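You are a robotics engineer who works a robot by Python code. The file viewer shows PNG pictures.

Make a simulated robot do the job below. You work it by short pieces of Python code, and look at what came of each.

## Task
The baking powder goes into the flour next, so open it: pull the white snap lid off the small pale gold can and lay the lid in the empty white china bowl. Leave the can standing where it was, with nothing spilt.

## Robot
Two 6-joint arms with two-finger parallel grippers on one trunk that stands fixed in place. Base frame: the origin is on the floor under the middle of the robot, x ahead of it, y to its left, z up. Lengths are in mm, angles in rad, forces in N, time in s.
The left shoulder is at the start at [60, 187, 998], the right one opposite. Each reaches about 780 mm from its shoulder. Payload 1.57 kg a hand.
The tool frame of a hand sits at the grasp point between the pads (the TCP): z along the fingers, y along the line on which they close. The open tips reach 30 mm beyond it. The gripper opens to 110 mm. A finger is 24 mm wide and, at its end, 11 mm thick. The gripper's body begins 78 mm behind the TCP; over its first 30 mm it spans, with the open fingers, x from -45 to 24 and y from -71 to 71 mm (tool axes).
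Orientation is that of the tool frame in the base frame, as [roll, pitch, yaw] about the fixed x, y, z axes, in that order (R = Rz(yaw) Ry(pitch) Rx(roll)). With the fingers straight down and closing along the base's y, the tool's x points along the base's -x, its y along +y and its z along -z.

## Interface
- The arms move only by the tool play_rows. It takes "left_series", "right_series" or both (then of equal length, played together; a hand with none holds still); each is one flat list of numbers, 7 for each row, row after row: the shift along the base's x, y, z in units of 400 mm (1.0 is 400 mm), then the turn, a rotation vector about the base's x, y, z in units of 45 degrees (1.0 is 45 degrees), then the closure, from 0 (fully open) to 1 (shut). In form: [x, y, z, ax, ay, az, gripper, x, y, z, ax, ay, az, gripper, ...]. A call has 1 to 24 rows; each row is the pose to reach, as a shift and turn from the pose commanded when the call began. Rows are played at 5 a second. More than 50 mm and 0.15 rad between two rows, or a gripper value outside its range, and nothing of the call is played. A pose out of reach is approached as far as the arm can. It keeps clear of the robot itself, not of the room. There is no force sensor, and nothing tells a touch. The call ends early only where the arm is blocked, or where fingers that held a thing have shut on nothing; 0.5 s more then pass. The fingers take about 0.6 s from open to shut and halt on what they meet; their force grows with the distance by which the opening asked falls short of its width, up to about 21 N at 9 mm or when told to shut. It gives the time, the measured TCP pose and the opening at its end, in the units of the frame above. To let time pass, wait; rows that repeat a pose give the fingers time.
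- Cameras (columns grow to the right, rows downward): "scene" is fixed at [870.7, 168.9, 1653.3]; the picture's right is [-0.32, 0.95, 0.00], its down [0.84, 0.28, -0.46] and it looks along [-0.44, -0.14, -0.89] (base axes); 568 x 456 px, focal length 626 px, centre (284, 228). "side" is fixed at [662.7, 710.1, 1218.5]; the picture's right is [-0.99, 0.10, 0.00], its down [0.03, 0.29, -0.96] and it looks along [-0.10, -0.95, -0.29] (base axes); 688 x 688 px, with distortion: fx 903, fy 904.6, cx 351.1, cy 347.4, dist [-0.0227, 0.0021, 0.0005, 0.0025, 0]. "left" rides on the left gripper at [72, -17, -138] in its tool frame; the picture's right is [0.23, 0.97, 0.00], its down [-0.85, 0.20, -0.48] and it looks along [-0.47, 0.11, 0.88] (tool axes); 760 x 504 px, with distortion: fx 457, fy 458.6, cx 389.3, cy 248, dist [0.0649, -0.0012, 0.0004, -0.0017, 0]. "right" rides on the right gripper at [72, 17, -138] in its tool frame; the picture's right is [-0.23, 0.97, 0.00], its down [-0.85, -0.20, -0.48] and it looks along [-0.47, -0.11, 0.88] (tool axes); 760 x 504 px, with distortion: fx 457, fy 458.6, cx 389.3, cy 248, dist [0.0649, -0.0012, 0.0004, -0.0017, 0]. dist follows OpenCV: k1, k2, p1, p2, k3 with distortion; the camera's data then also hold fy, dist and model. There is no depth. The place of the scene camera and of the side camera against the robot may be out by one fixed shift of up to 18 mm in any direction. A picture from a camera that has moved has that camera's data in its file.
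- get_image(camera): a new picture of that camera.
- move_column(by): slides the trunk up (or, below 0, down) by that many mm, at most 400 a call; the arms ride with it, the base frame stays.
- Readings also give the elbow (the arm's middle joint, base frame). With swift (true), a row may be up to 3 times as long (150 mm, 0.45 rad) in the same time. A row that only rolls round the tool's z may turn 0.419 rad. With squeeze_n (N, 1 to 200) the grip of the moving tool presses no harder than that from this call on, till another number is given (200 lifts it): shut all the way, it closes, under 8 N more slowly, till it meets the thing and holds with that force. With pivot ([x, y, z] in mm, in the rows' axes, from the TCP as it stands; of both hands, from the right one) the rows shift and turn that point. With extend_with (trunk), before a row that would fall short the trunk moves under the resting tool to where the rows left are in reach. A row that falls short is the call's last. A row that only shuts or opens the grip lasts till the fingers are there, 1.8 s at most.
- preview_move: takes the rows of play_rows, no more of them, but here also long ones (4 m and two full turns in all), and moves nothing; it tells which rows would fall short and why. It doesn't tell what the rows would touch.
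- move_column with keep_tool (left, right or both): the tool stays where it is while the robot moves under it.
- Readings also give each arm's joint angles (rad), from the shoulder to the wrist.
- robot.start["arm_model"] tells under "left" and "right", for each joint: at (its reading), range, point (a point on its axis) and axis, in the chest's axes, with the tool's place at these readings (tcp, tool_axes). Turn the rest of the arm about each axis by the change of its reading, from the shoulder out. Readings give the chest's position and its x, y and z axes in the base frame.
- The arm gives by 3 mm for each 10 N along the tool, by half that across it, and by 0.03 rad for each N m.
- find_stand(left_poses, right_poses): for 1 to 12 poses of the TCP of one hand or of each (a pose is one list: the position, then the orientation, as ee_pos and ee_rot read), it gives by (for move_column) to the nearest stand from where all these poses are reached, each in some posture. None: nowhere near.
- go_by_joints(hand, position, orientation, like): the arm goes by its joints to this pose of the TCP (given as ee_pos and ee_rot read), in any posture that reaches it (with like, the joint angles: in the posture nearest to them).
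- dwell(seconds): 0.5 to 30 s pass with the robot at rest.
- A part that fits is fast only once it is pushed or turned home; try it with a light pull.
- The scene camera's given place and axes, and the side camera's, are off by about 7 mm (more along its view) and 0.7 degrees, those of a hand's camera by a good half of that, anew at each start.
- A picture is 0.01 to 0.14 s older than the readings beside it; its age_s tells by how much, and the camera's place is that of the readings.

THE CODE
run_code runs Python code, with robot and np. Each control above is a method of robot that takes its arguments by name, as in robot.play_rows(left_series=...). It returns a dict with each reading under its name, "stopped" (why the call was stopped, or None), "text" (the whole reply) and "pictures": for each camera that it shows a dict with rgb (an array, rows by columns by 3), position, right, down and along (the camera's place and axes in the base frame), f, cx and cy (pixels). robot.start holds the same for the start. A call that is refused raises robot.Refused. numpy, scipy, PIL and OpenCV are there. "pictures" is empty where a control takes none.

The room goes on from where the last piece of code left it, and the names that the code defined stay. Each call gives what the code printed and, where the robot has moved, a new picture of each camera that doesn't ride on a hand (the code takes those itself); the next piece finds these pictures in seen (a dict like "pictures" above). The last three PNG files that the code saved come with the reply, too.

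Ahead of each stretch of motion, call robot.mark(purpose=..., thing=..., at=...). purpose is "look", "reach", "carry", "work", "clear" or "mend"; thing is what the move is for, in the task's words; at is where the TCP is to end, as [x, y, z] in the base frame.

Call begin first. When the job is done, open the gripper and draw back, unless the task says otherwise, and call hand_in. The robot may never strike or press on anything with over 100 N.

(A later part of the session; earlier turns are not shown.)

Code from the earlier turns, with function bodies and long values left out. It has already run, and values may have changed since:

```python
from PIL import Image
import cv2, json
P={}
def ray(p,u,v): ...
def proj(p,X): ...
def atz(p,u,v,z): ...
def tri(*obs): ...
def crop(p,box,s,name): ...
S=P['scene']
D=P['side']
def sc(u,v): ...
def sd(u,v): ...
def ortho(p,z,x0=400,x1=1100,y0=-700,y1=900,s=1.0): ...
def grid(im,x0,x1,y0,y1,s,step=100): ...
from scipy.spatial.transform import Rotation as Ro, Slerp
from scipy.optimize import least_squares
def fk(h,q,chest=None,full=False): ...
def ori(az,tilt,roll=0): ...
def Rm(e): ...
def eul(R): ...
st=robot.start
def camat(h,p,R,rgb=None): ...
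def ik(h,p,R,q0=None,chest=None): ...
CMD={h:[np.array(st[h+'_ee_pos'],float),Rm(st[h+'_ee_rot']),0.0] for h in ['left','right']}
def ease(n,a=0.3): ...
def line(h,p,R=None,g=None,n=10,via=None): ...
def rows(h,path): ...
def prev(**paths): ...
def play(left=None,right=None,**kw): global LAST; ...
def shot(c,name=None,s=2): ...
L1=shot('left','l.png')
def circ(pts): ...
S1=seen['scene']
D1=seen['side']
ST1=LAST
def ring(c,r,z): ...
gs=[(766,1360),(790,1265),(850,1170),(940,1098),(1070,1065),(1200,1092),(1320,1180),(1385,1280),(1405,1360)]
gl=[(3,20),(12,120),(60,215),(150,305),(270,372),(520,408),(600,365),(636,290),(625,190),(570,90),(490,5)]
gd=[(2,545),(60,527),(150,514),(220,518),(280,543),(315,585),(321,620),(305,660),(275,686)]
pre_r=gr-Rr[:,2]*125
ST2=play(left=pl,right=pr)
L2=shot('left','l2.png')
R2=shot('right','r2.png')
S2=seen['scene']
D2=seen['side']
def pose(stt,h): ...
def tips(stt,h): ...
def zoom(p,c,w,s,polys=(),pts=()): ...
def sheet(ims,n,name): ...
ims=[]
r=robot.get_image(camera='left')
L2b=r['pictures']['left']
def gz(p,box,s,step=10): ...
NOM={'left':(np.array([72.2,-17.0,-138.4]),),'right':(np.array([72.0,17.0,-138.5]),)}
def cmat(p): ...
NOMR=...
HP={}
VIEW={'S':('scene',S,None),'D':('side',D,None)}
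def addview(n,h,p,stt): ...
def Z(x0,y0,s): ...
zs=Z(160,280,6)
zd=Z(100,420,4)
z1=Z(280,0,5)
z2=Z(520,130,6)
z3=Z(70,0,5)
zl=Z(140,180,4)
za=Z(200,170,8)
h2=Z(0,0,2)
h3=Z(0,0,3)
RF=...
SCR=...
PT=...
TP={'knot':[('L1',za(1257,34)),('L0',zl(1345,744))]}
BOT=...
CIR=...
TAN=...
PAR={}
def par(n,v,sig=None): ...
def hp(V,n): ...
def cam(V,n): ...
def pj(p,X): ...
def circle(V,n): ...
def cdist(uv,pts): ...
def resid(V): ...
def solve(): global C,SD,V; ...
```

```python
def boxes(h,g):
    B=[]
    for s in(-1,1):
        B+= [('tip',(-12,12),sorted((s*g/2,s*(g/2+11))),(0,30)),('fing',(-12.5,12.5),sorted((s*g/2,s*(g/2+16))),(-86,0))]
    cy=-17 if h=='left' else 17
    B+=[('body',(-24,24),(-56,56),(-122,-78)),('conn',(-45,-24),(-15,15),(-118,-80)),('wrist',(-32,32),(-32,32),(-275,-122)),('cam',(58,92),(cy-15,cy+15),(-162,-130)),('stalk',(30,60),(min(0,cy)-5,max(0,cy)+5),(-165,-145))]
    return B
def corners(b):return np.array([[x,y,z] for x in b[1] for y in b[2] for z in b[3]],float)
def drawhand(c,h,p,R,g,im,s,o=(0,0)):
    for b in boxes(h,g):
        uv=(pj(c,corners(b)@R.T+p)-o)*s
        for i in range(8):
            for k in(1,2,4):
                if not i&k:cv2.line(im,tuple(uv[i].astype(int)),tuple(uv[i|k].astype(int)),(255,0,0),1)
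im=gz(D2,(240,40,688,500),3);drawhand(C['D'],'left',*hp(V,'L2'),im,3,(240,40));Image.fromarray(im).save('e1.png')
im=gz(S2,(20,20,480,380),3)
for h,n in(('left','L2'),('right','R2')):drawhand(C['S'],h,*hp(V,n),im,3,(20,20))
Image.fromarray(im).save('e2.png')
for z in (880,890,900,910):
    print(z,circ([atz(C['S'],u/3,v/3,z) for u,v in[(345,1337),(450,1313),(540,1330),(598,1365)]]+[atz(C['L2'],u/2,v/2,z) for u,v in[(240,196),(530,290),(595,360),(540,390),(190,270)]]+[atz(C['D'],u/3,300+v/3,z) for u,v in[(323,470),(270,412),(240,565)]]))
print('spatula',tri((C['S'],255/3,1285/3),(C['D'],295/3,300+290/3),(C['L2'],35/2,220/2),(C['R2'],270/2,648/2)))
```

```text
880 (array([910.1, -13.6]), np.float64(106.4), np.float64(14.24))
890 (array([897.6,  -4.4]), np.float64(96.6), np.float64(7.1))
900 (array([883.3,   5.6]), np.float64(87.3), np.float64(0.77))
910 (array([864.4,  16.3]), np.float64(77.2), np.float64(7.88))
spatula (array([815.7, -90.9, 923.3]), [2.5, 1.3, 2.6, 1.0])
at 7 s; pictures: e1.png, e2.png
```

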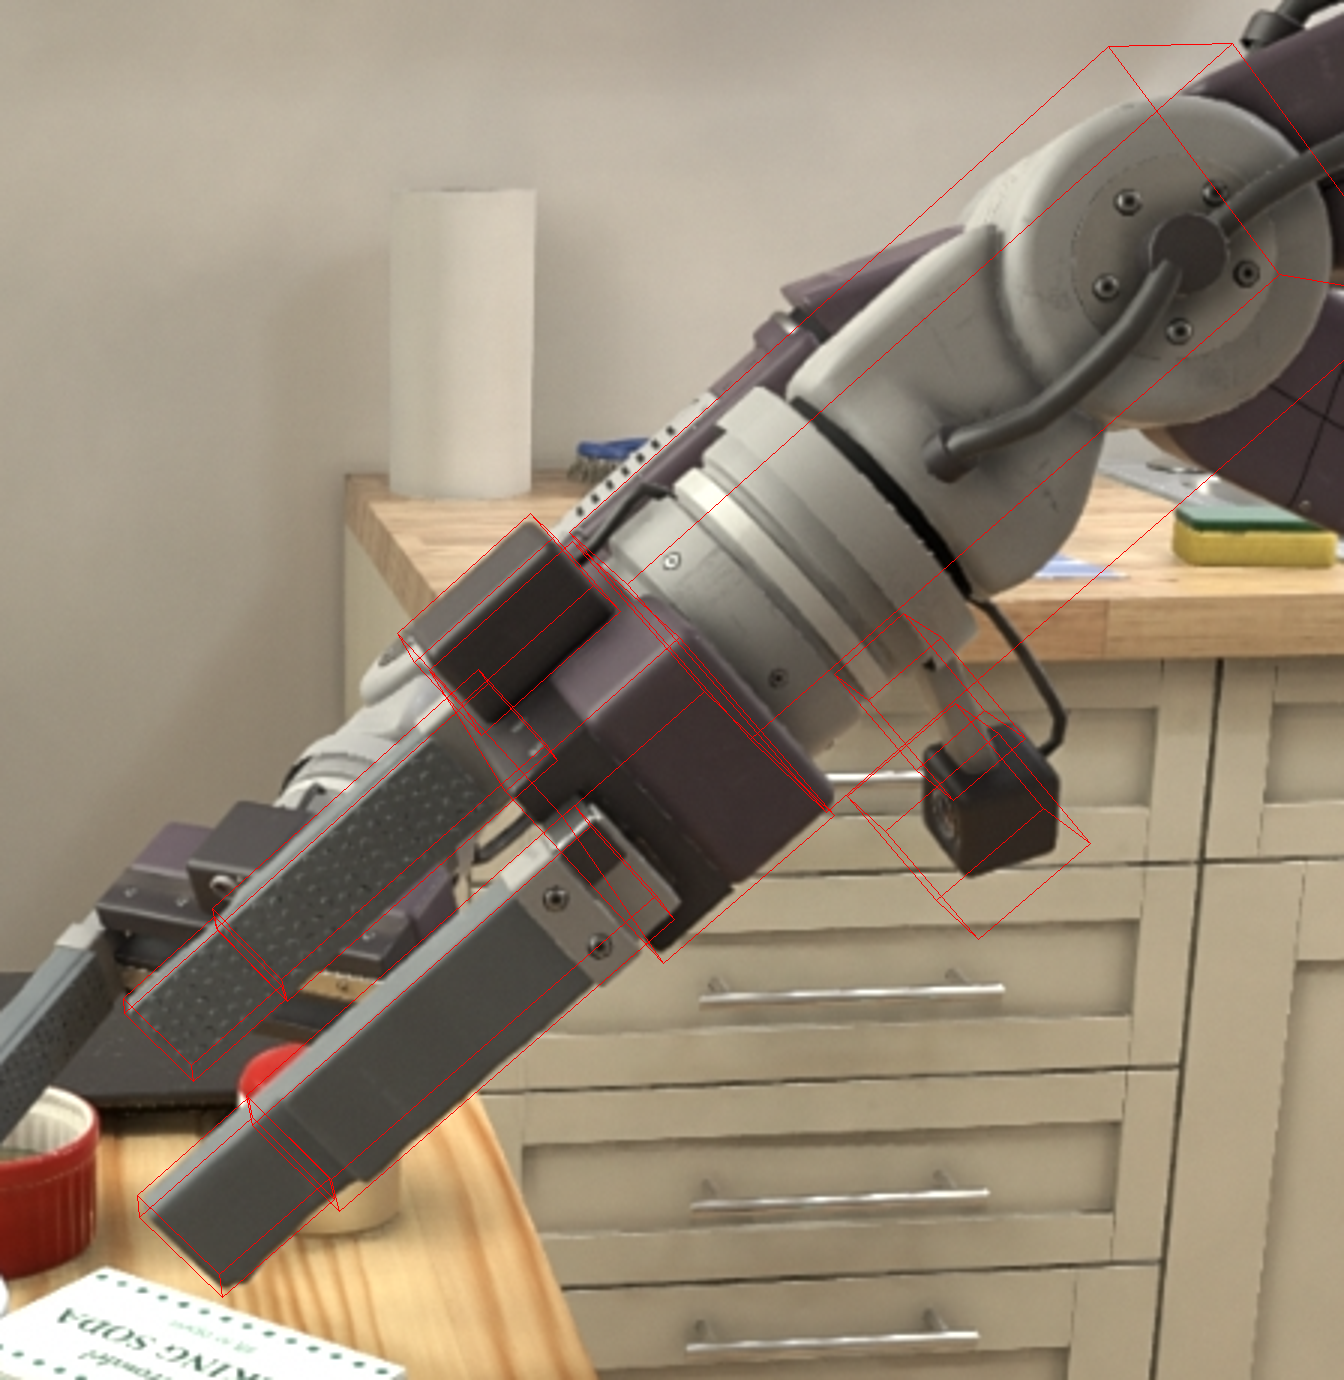

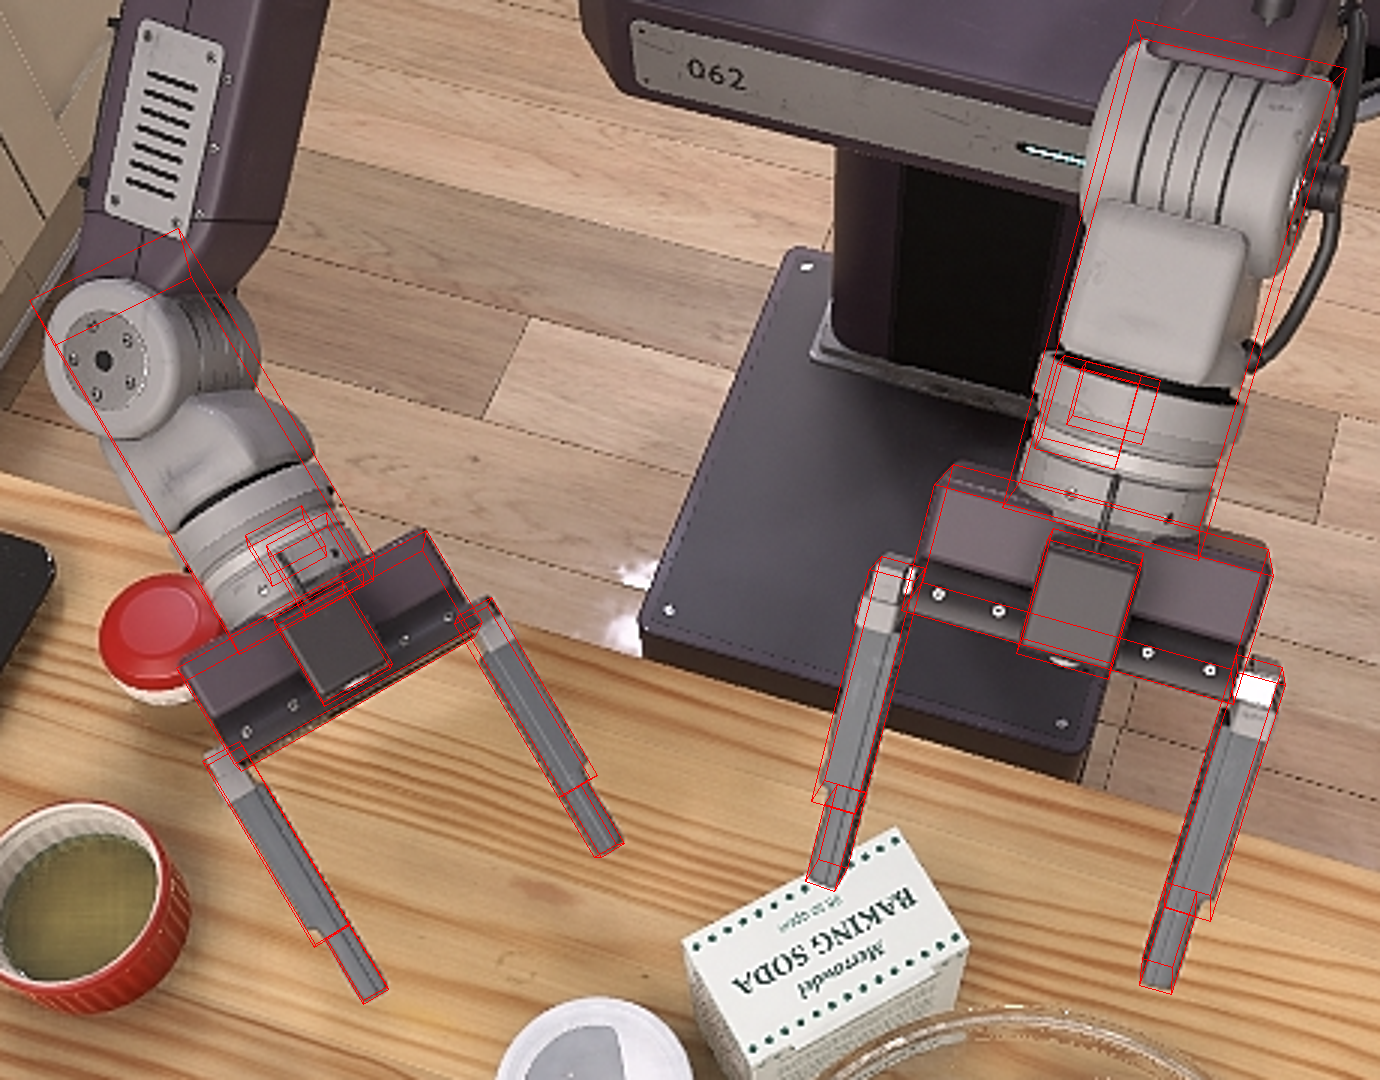

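```python
def boxes(h,g):
    B=[]
    for s in(-1,1):
        B+= [('tip%+d'%s,(-12,12),sorted((s*g/2,s*(g/2+11))),(0,30)),('fing%+d'%s,(-12.5,12.5),sorted((s*g/2,s*(g/2+16))),(-86,1))]
    cy=-17 if h=='left' else 17
    B+=[('body',(-24,24),(-56,56),(-122,-78)),('conn',(-45,-24),(-15,15),(-118,-80)),('wrist',(-35,35),(-35,35),(-280,-122)),('cam',(58,88),(cy-15,cy+15),(-168,-131)),('stalk',(30,60),(min(0,cy)-5,max(0,cy)+5),(-165,-140))]
    return B
from functools import lru_cache
@lru_cache(200)
def hpts(h,g):
    out=[];lab=[]
    for b in boxes(h,g):
        stp=3 if b[0][:3] in('tip','fin') else 6
        ax=[np.linspace(lo,hi,max(2,int((hi-lo)/stp)+2)) for lo,hi in b[1:]]
        G=np.stack(np.meshgrid(*ax,indexing='ij'),-1);m=np.ones(G.shape[:3],bool);m[1:-1,1:-1,1:-1]=False
        out.append(G[m]);lab+=[b[0]]*m.sum()
    return np.vstack(out),np.array(lab)
def sdbox(X,c,Rb,hs):
    q=np.abs((X-c)@Rb)-hs;return np.linalg.norm(np.maximum(q,0),axis=1)+np.minimum(q.max(1),0)
def sdcyl(X,c,r,z0,z1):
    q=np.c_[np.linalg.norm(X[:,:2]-c[:2],axis=1)-r,np.abs(X[:,2]-(z0+z1)/2)-(z1-z0)/2];return np.linalg.norm(np.maximum(q,0),axis=1)+np.minimum(q.max(1),0)
def sdprof(X,c,prof,t):
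    q=np.c_[np.linalg.norm(X[:,:2]-c[:2],axis=1),X[:,2]];d=np.full(len(X),1e9);prof=np.array(prof,float)
    for a,b in zip(prof,prof[1:]):
        s=np.clip((q-a)@(b-a)/((b-a)@(b-a)),0,1);d=np.minimum(d,np.linalg.norm(q-a-s[:,None]*(b-a),axis=1))
    return d-t
def obst():
    A_,B_,C_,D_=[V[k] for k in('A','B','C','Dd')];zt=V['zt'][0]
    e=(B_-A_+C_-D_)[:2]/2;l=np.linalg.norm(e);e/=l;w=np.linalg.norm((D_-A_+C_-B_)[:2]/2)
    Rb=np.array([[e[0],-e[1],0],[e[1],e[0],0],[0,0,1]]);cb=(A_+B_+C_+D_)/4;top=cb[2];cb[2]=(top+zt)/2
    W=V['white'];G=V['glass'];K=V['can']
    return {'box':lambda X:sdbox(X,cb,Rb,np.array([l/2+.3,w/2+.5,(top-zt)/2])),'table':lambda X:X[:,2]-zt,
     'can':lambda X:sdcyl(X,K,K[2],zt,K[5]),'lid':lambda X:sdcyl(X,K,K[3],K[5],K[4]),
     'glass':lambda X:np.minimum(sdcyl(X,G,G[2]-2,G[3]-3,G[3]+1)-3,sdcyl(X,G,G[2]-10,zt,G[3])),
     'white':lambda X:sdprof(X,W,[(0,zt+6),(25,zt+8),(45,zt+18),(62,zt+35),(75,zt+56),(W[2]-2,W[3])],2.2),
     'jug':lambda X:sdcyl(X,np.array([883,6]),89,zt,912),'timer':lambda X:sdcyl(X,np.array([565,-252]),36,zt,862),'ramekin':lambda X:sdcyl(X,np.array([708,-228]),50,zt,850),
     'whisk':lambda X:np.linalg.norm(X-[783,380,zt+38],axis=1)-42}
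OB=obst()
def clear(h,p,R,g,lim=25,other=None):
    X,lab=hpts(h,round(g));X=X@R.T+p;o={}
    for n,f in OB.items():
        d=f(X);i=d.argmin()
        if d[i]<lim:o[n]=(round(float(d[i]),1),str(lab[i]))
    if other:
        h2_,p2,R2_,g2=other;best=(1e9,)
        for b in boxes(h2_,g2):
            cs=corners(b);d=sdbox(X,p2+R2_@cs.mean(0),R2_,np.ptp(cs,axis=0)/2);i=d.argmin()
            if d[i]<best[0]:best=(round(float(d[i]),1),str(lab[i]),b[0])
        if best[0]<lim:o['hand']=best
    return o
K=V['can']
def rgrasp(az,pit,zc=846,tz=16):
    R=ori(az,90-pit);return np.r_[K[:2],zc]-R[:,2]*tz,R
def lgrasp(az,pit,tx=5,tz=21):
    R=ori(az,90-pit);return np.r_[K[:2],(K[4]+K[5])/2]-R@[tx,0,tz],R
for az in(52,58,62,66,70):
    p,R=rgrasp(az,22);print(az,ik('right',p,R,ST2['right_joint angles']),clear('right',p,R,86))
pR,RR=rgrasp(60,22)
for az in(-30,-36,-40,-45):
  for pit in(26,30,35):
    p,R=lgrasp(az,pit);print(az,pit,ik('left',p,R,[0,.8,0,1.2,1.2,.6,-1.4])[0],clear('left',p,R,92,other=('right',pR,RR,74)),clear('left',p,R,77,12))
```

```text
52 (array([-0.054,  1.28 ,  0.   ,  0.854,  1.583,  0.774, -1.994]), np.float64(4.919873293120613e-13)) {'box': (-0.0, 'fing+1'), 'table': (18.3, 'cam'), 'can': (5.1, 'tip-1'), 'lid': (22.5, 'fing-1'), 'jug': (19.3, 'tip-1')}
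58 (array([-0.025,  1.437,  0.   ,  0.51 ,  1.366,  0.912, -1.76 ]), np.float64(1.1816222875319374e-12)) {'box': (1.7, 'tip+1'), 'table': (18.3, 'cam'), 'can': (5.1, 'tip+1'), 'lid': (22.5, 'fing-1'), 'jug': (17.9, 'tip-1')}
62 (array([-0.014,  1.559,  0.   ,  0.248,  1.265,  0.998, -1.622]), np.float64(6.644598931941271)) {'box': (1.3, 'tip+1'), 'table': (18.3, 'cam'), 'can': (5.1, 'tip+1'), 'lid': (22.5, 'fing-1'), 'jug': (17.5, 'tip-1')}
66 (array([-0.006,  1.558,  0.   ,  0.248,  1.266,  1.033, -1.65 ]), np.float64(16.662919013638124)) {'box': (1.3, 'tip+1'), 'table': (18.3, 'cam'), 'can': (5.1, 'tip+1'), 'lid': (22.5, 'fing-1'), 'jug': (17.5, 'tip-1')}
70 (array([-0.   ,  1.557,  0.   ,  0.248,  1.264,  1.067, -1.677]), np.float64(26.795522321855433)) {'box': (1.5, 'tip+1'), 'table': (18.3, 'cam'), 'can': (5.1, 'tip+1'), 'lid': (22.5, 'fing+1'), 'jug': (18.0, 'tip-1')}
-30 26 [-0.088  0.902  0.     1.366  2.031  0.437 -2.272] {'box': (2.5, 'cam'), 'can': (8.1, 'tip-1'), 'lid': (6.4, 'tip-1'), 'glass': (-1.4, 'fing+1'), 'hand': (10.5, 'fing-1', 'conn')} {'box': (1.6, 'fing+1'), 'can': (0.6, 'tip-1'), 'lid': (-1.1, 'tip-1'), 'glass': (4.5, 'fing+1')}
-30 30 [-0.096  0.898  0.     1.302  1.735  0.372 -1.971] {'box': (4.1, 'cam'), 'can': (8.1, 'tip+1'), 'lid': (6.4, 'tip-1'), 'glass': (-0.5, 'fing+1'), 'hand': (10.2, 'fing-1', 'conn')} {'box': (3.8, 'fing+1'), 'can': (0.6, 'tip+1'), 'lid': (-1.1, 'tip-1'), 'glass': (5.6, 'fing+1')}
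-30 35 [-0.107  0.906  0.     1.2    1.248  0.357 -1.476] {'box': (9.0, 'cam'), 'can': (8.1, 'tip+1'), 'lid': (6.4, 'tip+1'), 'glass': (0.9, 'fing+1'), 'hand': (10.2, 'fing-1', 'conn')} {'box': (7.7, 'fing+1'), 'can': (0.6, 'tip+1'), 'lid': (-1.1, 'tip+1'), 'glass': (6.7, 'fing+1')}
-36 26 [-0.042  0.943  0.     1.279  1.779  0.533 -2.095] {'box': (0.6, 'cam'), 'can': (8.1, 'tip-1'), 'lid': (6.4, 'tip-1'), 'glass': (-1.0, 'fing+1'), 'hand': (12.8, 'fing-1', 'conn')} {'box': (0.6, 'cam'), 'can': (0.6, 'tip+1'), 'lid': (-1.1, 'tip-1'), 'glass': (3.8, 'fing+1')}
-36 30 [-0.052  0.939  0.     1.215  1.535  0.491 -1.844] {'box': (3.8, 'cam'), 'can': (8.1, 'tip+1'), 'lid': (6.4, 'tip+1'), 'glass': (0.3, 'fing+1'), 'hand': (12.2, 'fing-1', 'conn')} {'box': (3.8, 'cam'), 'can': (0.6, 'tip+1'), 'lid': (-1.1, 'tip+1'), 'glass': (5.3, 'fing+1')}
-36 35 [-0.067  0.949  0.     1.112  1.18   0.491 -1.481] {'box': (9.1, 'cam'), 'can': (8.1, 'tip-1'), 'lid': (6.4, 'tip-1'), 'glass': (1.5, 'fing+1'), 'hand': (11.6, 'fing-1', 'conn')} {'box': (9.1, 'cam'), 'can': (0.6, 'tip-1'), 'lid': (-1.1, 'tip-1'), 'glass': (6.8, 'fing+1')}
-40 26 [-0.014  0.978  0.     1.203  1.642  0.605 -2.001] {'box': (1.1, 'cam'), 'can': (8.1, 'tip-1'), 'lid': (6.4, 'tip+1'), 'glass': (-0.3, 'fing+1'), 'hand': (13.5, 'fing-1', 'fing+1')} {'box': (1.1, 'cam'), 'can': (0.6, 'tip-1'), 'lid': (-1.1, 'tip-1'), 'glass': (3.7, 'fing+1')}
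-40 30 [-0.026  0.975  0.     1.139  1.428  0.576 -1.78 ] {'box': (4.5, 'cam'), 'can': (8.1, 'tip-1'), 'lid': (6.4, 'tip-1'), 'glass': (0.9, 'fing+1'), 'hand': (14.0, 'fing-1', 'conn')} {'box': (4.5, 'cam'), 'can': (0.6, 'tip-1'), 'lid': (-1.1, 'tip-1'), 'glass': (5.4, 'fing+1')}
-40 35 [-0.042  0.987  0.     1.033  1.132  0.585 -1.474] {'box': (10.4, 'cam'), 'can': (8.1, 'tip-1'), 'lid': (6.4, 'tip-1'), 'glass': (2.5, 'fing+1'), 'hand': (12.9, 'fing-1', 'conn')} {'box': (10.4, 'cam'), 'can': (0.6, 'tip-1'), 'lid': (-1.1, 'tip-1'), 'glass': (7.2, 'fing+1')}
-45 26 [ 0.017  1.034  0.     1.084  1.495  0.705 -1.897] {'box': (1.4, 'cam'), 'can': (8.1, 'tip-1'), 'lid': (6.4, 'tip+1'), 'glass': (0.6, 'fing+1'), 'hand': (13.5, 'fing-1', 'fing+1')} {'box': (1.4, 'cam'), 'can': (0.6, 'tip-1'), 'lid': (-1.1, 'tip-1'), 'glass': (4.0, 'fing+1')}
-45 30 [ 0.004  1.033  0.     1.018  1.314  0.689 -1.709] {'box': (5.5, 'cam'), 'can': (8.1, 'tip+1'), 'lid': (6.4, 'tip-1'), 'glass': (2.2, 'fing+1'), 'hand': (14.9, 'fing-1', 'fing+1')} {'box': (5.5, 'cam'), 'can': (0.6, 'tip+1'), 'lid': (-1.1, 'tip-1'), 'glass': (5.9, 'fing+1')}
-45 35 [-0.014  1.049  0.     0.905  1.071  0.708 -1.456] {'box': (11.6, 'cam'), 'can': (8.1, 'tip-1'), 'lid': (6.4, 'tip-1'), 'glass': (4.0, 'fing+1'), 'hand': (16.1, 'fing-1', 'conn')} {'box': (10.4, 'fing-1'), 'can': (0.6, 'tip-1'), 'lid': (-1.1, 'tip-1'), 'glass': (8.0, 'fing+1')}
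at 7 s; pictures: none, as the robot has not moved
```

```python
from scipy.optimize import minimize
SH=np.array([60.8,187.4,999.3])
a_=np.linspace(0,2*np.pi,72,endpoint=False)
LID=np.vstack([np.c_[r*np.cos(a_),r*np.sin(a_),np.full(72,z)] for r,z in[(39.6,-3.85),(39.6,0),(39.6,3.85),(33,3.85),(26,3.85),(19,3.85),(10,3.85)]])
def relopt(gam,roll0,w,tx=5,tz=21,rl=25):
    Rg=ori(0,90-gam);lid=LID@Rg+[tx,0,tz];X0,lab=hpts('left',86);m=(lab!='wrist')&(lab!='stalk');X0=X0[m];W=V['white']
    def un(x):
        R=ori(x[3],90-x[4],x[5]);return x[:3]-R@[tx,0,tz],R
    def con(x):
        p,R=un(x);X=X0@R.T+p;L=lid@R.T+p;s=X0[:,1]>0
        dw=OB['white'](X)
        return np.array([539.5-np.linalg.norm(p-243*R[:,2]-SH),OB['glass'](X).min()-4,dw[s].min()-3,dw[~s].min()-3,OB['white'](L).min()-.5,OB['whisk'](X).min()-3])
    f=lambda x:x[2]+w*np.linalg.norm(x[:2]-W[:2])
    s=minimize(f,[820,410,905,14,20,roll0],constraints={'type':'ineq','fun':con},bounds=[(780,860),(370,460),(865,930),(-20,40),(0,45),(roll0-rl,roll0+rl)],method='SLSQP',options={'maxiter':60,'eps':.05})
    p,R=un(s.x);n=R@Rg.T@[0,0,1]
    print(gam,roll0,w,s.x.round(1),'r',np.linalg.norm(s.x[:2]-W[:2]).round(1),'normal',n.round(2),con(s.x).round(1))
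    return p,R
for gam in(30,35):
    for roll0 in(0,180):
        for w in(.7,1.5,3):relopt(gam,roll0,w)
```

```text
30 0 0.7 [821.8 402.8 888.2  12.7  15.4  -8. ] r 61.6 normal [-0.27  0.06  0.96] [ 0.  -0.  -0.  12.5  4.3 19.6]
30 0 1.5 [826.2 403.  892.4  14.8  10.9 -13.6] r 57.3 normal [-0.37  0.11  0.92] [-0.  -0.   0.  22.8  2.8 22.4]
30 0 3 [827.3 404.3 895.   15.2   7.9 -16.4] r 55.9 normal [-0.43  0.14  0.89] [-0.  -0.2  0.  27.6  2.5 21.6]
30 180 0.7 [820.8 408.4 896.6  16.5  18.  175.8] r 61.2 normal [-0.69 -0.27 -0.67] [-0.  -0.   8.9 -0.  14.4 15.7]
30 180 1.5 [826.7 405.2 900.5  15.1  12.6 168.4] r 56.3 normal [-0.61 -0.34 -0.72] [-0.  -0.  19.6  0.  19.7 23.2]
30 180 3 [827.7 406.3 903.   14.9   9.7 165.3] r 55.0 normal [-0.56 -0.38 -0.74] [-0.  -0.  24.7  0.  21.  21.5]
35 0 0.7 [821.2 404.3 888.1  13.9  15.8  -7. ] r 61.7 normal [-0.34  0.02  0.94] [-0.  -0.3 -0.  11.8  3.8 18.7]
35 0 1.5 [826.3 403.3 892.6  15.   10.6 -13.8] r 57.1 normal [-0.45  0.08  0.89] [-0.  -0.  -0.  23.3  0.8 22.4]
35 0 3 [827.2 404.7 895.1  15.4   8.  -16.3] r 55.9 normal [-0.5   0.1   0.86] [-0.  -0.  -0.  27.7  0.6 21.8]
35 180 0.7 [820.8 408.4 896.6  16.5  18.  175.8] r 61.2 normal [-0.75 -0.28 -0.6 ] [-0.  -0.   8.9 -0.  13.4 15.7]
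35 180 1.5 [826.7 405.2 900.5  15.1  12.6 168.4] r 56.3 normal [-0.67 -0.35 -0.66] [-0.  -0.  19.6  0.  19.2 23.2]
35 180 3 [827.7 406.3 903.   14.9   9.7 165.3] r 55.0 normal [-0.62 -0.38 -0.68] [-0.  -0.  24.7  0.  20.7 21.5]
at 7 s; pictures: none, as the robot has not moved
```

```python
def relopt(gam,x0,w,tx=5,tz=21,gap=85,Rg=None,lidm=0.):
    Rg=ori(0,90-gam) if Rg is None else Rg
    lid=LID@Rg+[tx,0,tz];X0,lab=hpts('left',gap);m=(lab!='wrist')&(lab!='stalk')&(X0[:,0]>-13);X0=X0[m];W=V['white']
    def un(x):
        R=ori(x[3],90-x[4],x[5]);return x[:3]-R@[tx,0,tz],R
    def con(x):
        p,R=un(x);X=X0@R.T+p;L=lid@R.T+p;s=X0[:,1]>0
        dw=OB['white'](X)
        return np.array([539.5-np.linalg.norm(p-243*R[:,2]-SH),OB['glass'](X).min()-3.5,dw[s].min()-2.5,dw[~s].min()-2.5,OB['white'](L).min()-lidm,OB['whisk'](X).min()-3])
    f=lambda x:x[2]+w*np.linalg.norm(x[:2]-W[:2])
    s=minimize(f,x0,constraints={'type':'ineq','fun':con},bounds=[(780,860),(370,470),(865,930),(-20,40),(0,45),(-60,60)],method='SLSQP',options={'maxiter':60,'eps':.05})
    p,R=un(s.x);n=R@Rg.T@[0,0,1]
    print(gam,w,s.x.round(1),'r',np.linalg.norm(s.x[:2]-W[:2]).round(1),'normal',n.round(2),con(s.x).round(1))
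    return p,R
for gam in(15,25,33):
    for x0 in([818,430,895,18,15,15],[815,445,895,18,15,35]):
        for w in(.7,2):relopt(gam,x0,w,lidm=.3)
```

```text
15 0.7 [819.8 417.2 882.2  12.   10.4  -0.2] r 61.2 normal [-0.08 -0.01  1.  ] [-0.   0.  -0.   3.   5.7  0. ]
15 2 [820.3 418.1 882.8  12.3   8.3  -1.2] r 60.6 normal [-0.12 -0.01  0.99] [-0.   0.  -0.   4.4  5.9  0. ]
15 0.7 [816.7 424.9 871.2  15.1  10.9 -39.1] r 64.4 normal [-0.27  0.56  0.79] [-0.   1.4  4.4 22.1 -2.1 15.9]
15 2 [820.3 418.1 882.8  12.3   8.3  -1.2] r 60.6 normal [-0.12 -0.01  0.99] [ 0.  -0.   0.   4.4  5.9 -0. ]
25 0.7 [819.8 417.2 882.2  12.   10.4  -0.2] r 61.2 normal [-0.25 -0.05  0.97] [-0.   0.  -0.   3.   2.2  0. ]
25 2 [820.3 418.1 882.8  12.3   8.3  -1.2] r 60.6 normal [-0.28 -0.04  0.96] [-0.   0.  -0.   4.4  2.1  0. ]
25 0.7 [813.  434.9 866.   19.8  11.4 -22.5] r 69.5 normal [-0.35  0.24  0.9 ] [-0.   2.1 11.4  6.2 -2.4 -0.1]
25 2 [820.3 418.  882.7  12.3   8.4  -1.1] r 60.6 normal [-0.28 -0.04  0.96] [-0.  -0.  -0.   4.4  2.1  0. ]
33 0.7 [819.7 414.  881.8  10.3  10.3  -0.2] r 61.5 normal [-0.38 -0.07  0.92] [-0.   0.  -0.   1.9  0.2  0. ]
33 2 [820.3 415.1 882.5  10.8   8.   -1.2] r 60.8 normal [-0.42 -0.06  0.91] [-0.  -0.  -0.   3.7 -0.   0. ]
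33 0.7 [819.7 414.  881.8  10.3  10.3  -0.2] r 61.5 normal [-0.38 -0.07  0.92] [ 0.   0.  -0.   1.9  0.2  0. ]
33 2 [820.3 415.1 882.5  10.8   8.   -1.2] r 60.8 normal [-0.42 -0.06  0.91] [-0.  -0.  -0.   3.7 -0.   0. ]
at 7 s; pictures: none, as the robot has not moved
```

```python
def relopt(gam,x0,w,tx=0,tz=21,gap=85,Rg=None,lidm=0.,rb=(150,215),ty=0,dmax=539):
    Rg=ori(0,90-gam) if Rg is None else Rg;cc=np.array([tx,ty,tz])
    lid=LID@Rg+cc;X0,lab=hpts('left',gap);m=(lab!='wrist')&(lab!='stalk')&(lab!='cam');X0=X0[m];W=V['white']
    def un(x):
        R=ori(x[3],90-x[4],x[5]);return x[:3]-R@cc,R
    def con(x):
        p,R=un(x);X=X0@R.T+p;L=lid@R.T+p;s=X0[:,1]>0
        dw=OB['white'](X)
        return np.array([dmax-np.linalg.norm(p-243*R[:,2]-SH),OB['glass'](X).min()-3.5,dw[s].min()-2.5,dw[~s].min()-2.5,OB['white'](L).min()-lidm,OB['whisk'](X).min()-3])
    f=lambda x:x[2]+w*np.linalg.norm(x[:2]-W[:2])
    s=minimize(f,x0,constraints={'type':'ineq','fun':con},bounds=[(780,860),(370,470),(865,930),(-20,40),(0,45),rb],method='SLSQP',options={'maxiter':60,'eps':.05})
    p,R=un(s.x);n=R@Rg.T@[0,0,1]
    print(gam,w,s.x.round(1),'r',np.linalg.norm(s.x[:2]-W[:2]).round(1),'normal',n.round(2),con(s.x).round(1),ik('left',p,R,[.28,1.4,0,.4,.5,.2,2.6]))
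    return p,R
for tx in(0,-4):
    for w in(.3,.7):relopt(35,[815,425,900,14,18,180],w,tx=tx)
print()
for az,tz in((55,19),(57,19),(58,20)):
    pR,RR=rgrasp(az,22,tz=tz);print(az,ik('right',pR,RR,ST2['right_joint angles']),clear('right',pR,RR,84))
pR,RR=rgrasp(57,22,tz=19)
for az in(-42,-48,-52):
    p,R=lgrasp(az,36,tx=-2);print(az,ik('left',p,R,[0,.8,0,1.2,1.2,.6,-1.4])[0],clear('left',p,R,88,other=('right',pR,RR,74)),clear('left',p,R,77,12))
    p,R=lgrasp(az,41,tx=-2);print(az,ik('left',p,R,[0,.8,0,1.2,1.2,.6,-1.4])[0],clear('left',p,R,88,other=('right',pR,RR,74)),clear('left',p,R,77,12))
```

```text
35 0.3 [816.8 425.6 885.2  17.4  14.3 179.2] r 64.3 normal [-0.72 -0.24 -0.65] [ 0.  -0.   3.9  0.  -0.   0. ] (array([ 0.303,  1.479,  0.   ,  0.389,  0.154, -0.047,  3.002]), np.float64(1.4454826372068845))
35 0.7 [819.6 411.3 886.3   8.8  10.7 179.8] r 61.9 normal [-0.71 -0.11 -0.7 ] [-0.  -0.   0.5 -0.  11.4  0. ] (array([0.352, 1.49 , 0.   , 0.425, 2.235, 0.248, 0.858]), np.float64(3.0924197275510677e-13))
35 0.3 [818.  415.  882.5  11.1  13.4 181. ] r 63.1 normal [-0.74 -0.13 -0.66] [-0.   0.   0.7 -0.   6.  -0. ] (array([0.338, 1.468, 0.   , 0.425, 2.124, 0.164, 0.961]), np.float64(7.10653717207532e-13))
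35 0.7 [819.4 413.6 882.8  10.1  10.3 179.8] r 61.9 normal [-0.7  -0.13 -0.7 ] [ 0.  -0.   1.7 -0.   7.7  0. ] (array([0.345, 1.659, 0.   , 0.072, 1.435, 0.167, 1.683]), np.float64(1.757846103906655e-13))

55 (array([-0.034,  1.327,  0.   ,  0.746,  1.49 ,  0.838, -1.912]), np.float64(2.626059642272812e-12)) {'box': (2.2, 'fing+1'), 'table': (19.4, 'cam'), 'can': (4.1, 'tip+1'), 'lid': (22.1, 'fing+1'), 'jug': (20.8, 'tip-1')}
57 (array([-0.025,  1.38 ,  0.   ,  0.63 ,  1.419,  0.885, -1.835]), np.float64(2.7378492223383395e-13)) {'box': (2.9, 'fing+1'), 'table': (19.4, 'cam'), 'can': (4.1, 'tip-1'), 'lid': (22.1, 'fing-1'), 'jug': (20.3, 'tip-1')}
58 (array([-0.019,  1.408,  0.   ,  0.566,  1.385,  0.912, -1.795]), np.float64(3.9645840145288963e-13)) {'box': (3.4, 'tip+1'), 'table': (19.8, 'cam'), 'can': (4.1, 'tip+1'), 'lid': (22.1, 'fing-1'), 'jug': (20.5, 'tip-1')}
-42 [-0.028  1.008  0.     0.999  1.091  0.632 -1.462] {'box': (11.2, 'fing-1'), 'can': (6.1, 'tip-1'), 'lid': (4.4, 'tip+1'), 'glass': (-1.1, 'fing+1'), 'hand': (11.7, 'fing-1', 'fing+1')} {'box': (6.9, 'fing-1'), 'can': (0.6, 'tip-1'), 'lid': (-1.1, 'tip-1'), 'glass': (2.5, 'fing+1')}
-42 [-0.046  1.041  0.     0.856  0.834  0.702 -1.193] {'box': (14.3, 'fing-1'), 'can': (6.1, 'tip-1'), 'lid': (4.4, 'tip-1'), 'glass': (0.6, 'fing+1'), 'hand': (13.7, 'fing-1', 'fing+1')} {'box': (11.3, 'fing-1'), 'can': (0.6, 'tip+1'), 'lid': (-1.1, 'tip+1'), 'glass': (4.2, 'fing+1')}
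-48 [ 0.003  1.094  0.     0.82   1.018  0.787 -1.434] {'box': (5.0, 'fing-1'), 'can': (6.1, 'tip-1'), 'lid': (4.4, 'tip-1'), 'glass': (0.4, 'fing+1'), 'hand': (11.1, 'tip-1', 'fing+1')} {'box': (3.2, 'fing-1'), 'can': (0.6, 'tip-1'), 'lid': (-1.1, 'tip-1'), 'glass': (3.1, 'fing+1')}
-48 [-0.017  1.145  0.     0.642  0.805  0.872 -1.203] {'box': (8.8, 'fing-1'), 'can': (6.1, 'tip+1'), 'lid': (4.4, 'tip-1'), 'glass': (2.2, 'fing+1'), 'hand': (11.9, 'tip-1', 'fing+1')} {'box': (7.9, 'fing-1'), 'can': (0.6, 'tip-1'), 'lid': (-1.1, 'tip-1'), 'glass': (5.2, 'fing+1')}
-52 [ 0.021  1.179  0.     0.641  0.964  0.909 -1.391] {'box': (1.4, 'fing-1'), 'can': (6.1, 'tip+1'), 'lid': (4.4, 'tip+1'), 'glass': (1.4, 'fing+1'), 'hand': (9.6, 'tip-1', 'fing+1')} {'box': (1.4, 'fing-1'), 'can': (0.6, 'tip+1'), 'lid': (-1.1, 'tip+1'), 'glass': (3.8, 'fing+1')}
-52 [ 0.     1.331  0.     0.249  0.74   1.08  -1.104] {'box': (6.0, 'fing-1'), 'can': (6.1, 'tip-1'), 'lid': (4.4, 'tip-1'), 'glass': (3.6, 'fing+1'), 'hand': (10.1, 'tip-1', 'fing+1')} {'box': (6.0, 'fing-1'), 'can': (0.6, 'tip-1'), 'lid': (-1.1, 'tip-1'), 'glass': (6.2, 'fing+1')}
at 7 s; pictures: none, as the robot has not moved
```

```python
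G=lambda gap:1-gap/110.6
pR,RR=rgrasp(57.5,22,tz=20)
pL,RL=lgrasp(-46,39,tx=1)
pre_l=pL-RL[:,2]*25+[0,0,28]
pr=line('right',pR,RR,g=G(84),n=14,via=[pR-ori(63,68)[:,2]*60])
g0=CMD['right'][2]
pr=[(p,R,g0+(G(84)-g0)*min(1,(i+1)/3)) for i,(p,R,g) in enumerate(pr)]
pl=line('left',pre_l,RL,g=G(88),n=14)
pl=[(p,R,G(88)*min(1,(i+1)/4)) for i,(p,R,g) in enumerate(pl)]
q=ST2['left_joint angles']
for a,b in zip(pr,pl):
    q,e=ik('left',b[0],b[1],q)
    print(clear('right',a[0],a[1],110.6*(1-a[2]),12),'|',q.round(2),clear('left',b[0],b[1],110.6*(1-b[2]),30,other=('right',a[0],a[1],84)))
prev(left=pl,right=pr);print(pR,pre_l)
```

```text
{} | [-0.07  0.39  0.    1.62 -0.14  0.3   0.17] {}
{} | [-0.06  0.4   0.    1.61 -0.04  0.29  0.06] {}
{} | [-0.06  0.42  0.    1.59  0.11  0.29 -0.13] {}
{} | [-0.05  0.45  0.    1.57  0.32  0.29 -0.38] {}
{} | [-0.04  0.49  0.    1.53  0.53  0.32 -0.64] {}
{} | [-0.03  0.54  0.    1.48  0.68  0.36 -0.84] {}
{} | [-0.02  0.59  0.    1.42  0.79  0.42 -1.  ] {}
{'can': (9.9, 'tip+1')} | [-0.01  0.65  0.    1.35  0.85  0.48 -1.1 ] {}
{'box': (10.8, 'tip+1'), 'can': (5.4, 'tip+1')} | [-0.    0.71  0.    1.27  0.88  0.56 -1.18] {}
{'box': (8.9, 'tip+1'), 'can': (2.8, 'tip+1')} | [ 0.    0.78  0.    1.16  0.89  0.63 -1.23] {'box': (29.8, 'tip-1')}
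{'box': (6.4, 'fing+1'), 'can': (2.8, 'tip+1')} | [ 0.    0.85  0.    1.06  0.89  0.71 -1.25] {}
{'box': (4.9, 'fing+1'), 'can': (3.4, 'tip+1')} | [ 0.01  0.9   0.    0.97  0.88  0.77 -1.26] {'glass': (28.4, 'tip+1')}
{'box': (3.8, 'fing+1'), 'can': (3.8, 'tip+1')} | [ 0.01  0.94  0.    0.9   0.87  0.81 -1.26] {'lid': (28.2, 'tip-1'), 'glass': (27.4, 'tip+1')}
{'box': (3.2, 'fing+1'), 'can': (4.1, 'tip-1')} | [ 0.01  0.96  0.    0.86  0.87  0.83 -1.26] {'lid': (27.0, 'tip-1'), 'glass': (27.3, 'tip+1'), 'hand': (27.7, 'tip-1', 'conn')}
every row is in reach
[711.487  13.757 853.492] [697.055  54.66  951.75 ]
at 7 s; pictures: scene, side
```

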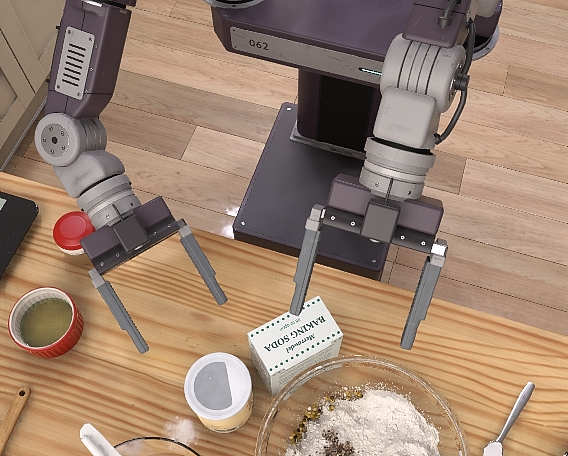

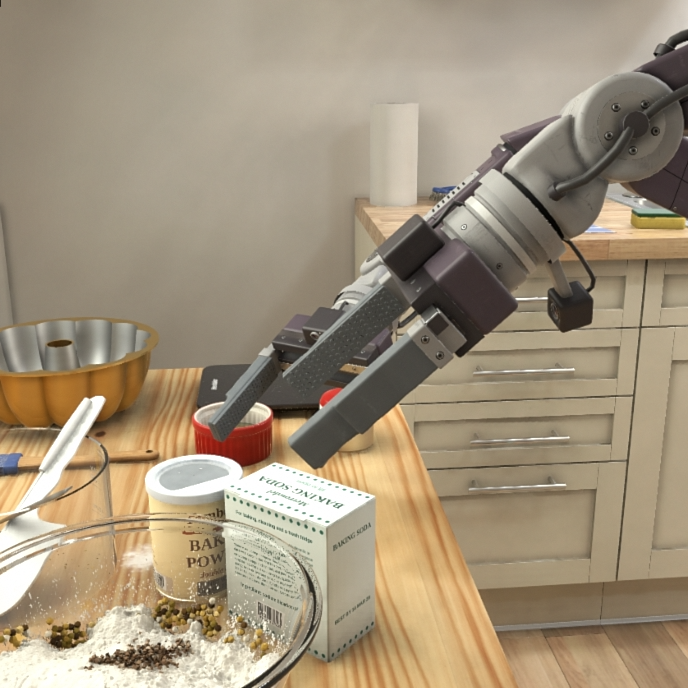

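```python
offR=[hp(V,'R0')[0]-st['right_ee_pos'],hp(V,'R2')[0]-pre_r,np.array(ST1['right_ee_pos'])-st['right_ee_pos']]
offL=[hp(V,'L0')[0]-st['left_ee_pos'],hp(V,'L1')[0]-[520,260,1120],hp(V,'L2')[0]-[620,160,1015]]
print(np.array(offR),np.array(offL))
CMD['right'][0]=CMD['right'][0]+np.mean(offR,0);CMD['left'][0]=CMD['left'][0]+np.mean(offL,0)
pr=line('right',pR,RR,n=14,via=[pR-ori(60,68)[:,2]*60])
pr=[(p,R,G(84)) for i,(p,R,g) in enumerate(pr)]
pl=line('left',pre_l,RL,n=14)
pl=[(p,R,G(88)*min(1,(i+1)/4)) for i,(p,R,g) in enumerate(pl)]
robot.mark(purpose='reach',thing='small pale gold can',at=[float(x) for x in pR])
ST3=play(left=pl,right=pr)
L3=shot('left','l3.png');R3=shot('right','r3.png');S3=shot('scene');D3=shot('side')
crop(S3,(130,290,330,456),6,'s3.png')
```

```text
[[-0.06  -0.32   0.255]
 [-2.554 -0.292 -0.217]
 [ 0.1    0.3   -0.1  ]] [[ 1.042  0.002  0.204]
 [ 0.979 -0.019  0.688]
 [-1.053 -0.102  0.828]]
clock: 10.3
left_ee_pos: [696.2, 55.1, 952.5]
left_ee_rot: [3.132, 0.889, 2.334]
left_finger_gap: 87.6
left_joint angles: [0.007, 0.939, 0.0, 0.892, 0.873, 0.817, -1.271]
left_elbow: [312.2, 188.8, 1142.4]
right_ee_pos: [710.8, 13.2, 854.9]
right_ee_rot: [3.139, 1.188, -2.139]
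right_finger_gap: 83.1
right_joint angles: [-0.019, 1.367, 0.0, 0.637, 1.415, 0.899, -1.834]
right_elbow: [345.7, -180.5, 1023.3]
left joints allow a turn about the tool's z of: [1.745, -4.189]
right joints allow a turn about the tool's z of: [4.712, -1.047]
trunk travel left (down, up): [-526.0, 464.0]
chest position: [1.7, -0.7, 998.0]
chest axes: [[1.0, 0.0, -0.0026], [0.0, 1.0, 0.0], [0.0026, 0.0, 1.0]]
left err [-0.9  0.4  0.7] [ 0.005 -0.004  0.003]
right err [-0.7 -0.6  1.4] [0.002 0.    0.001]
at 10 s; pictures: scene, side, l3.png, r3.png, s3.png
```

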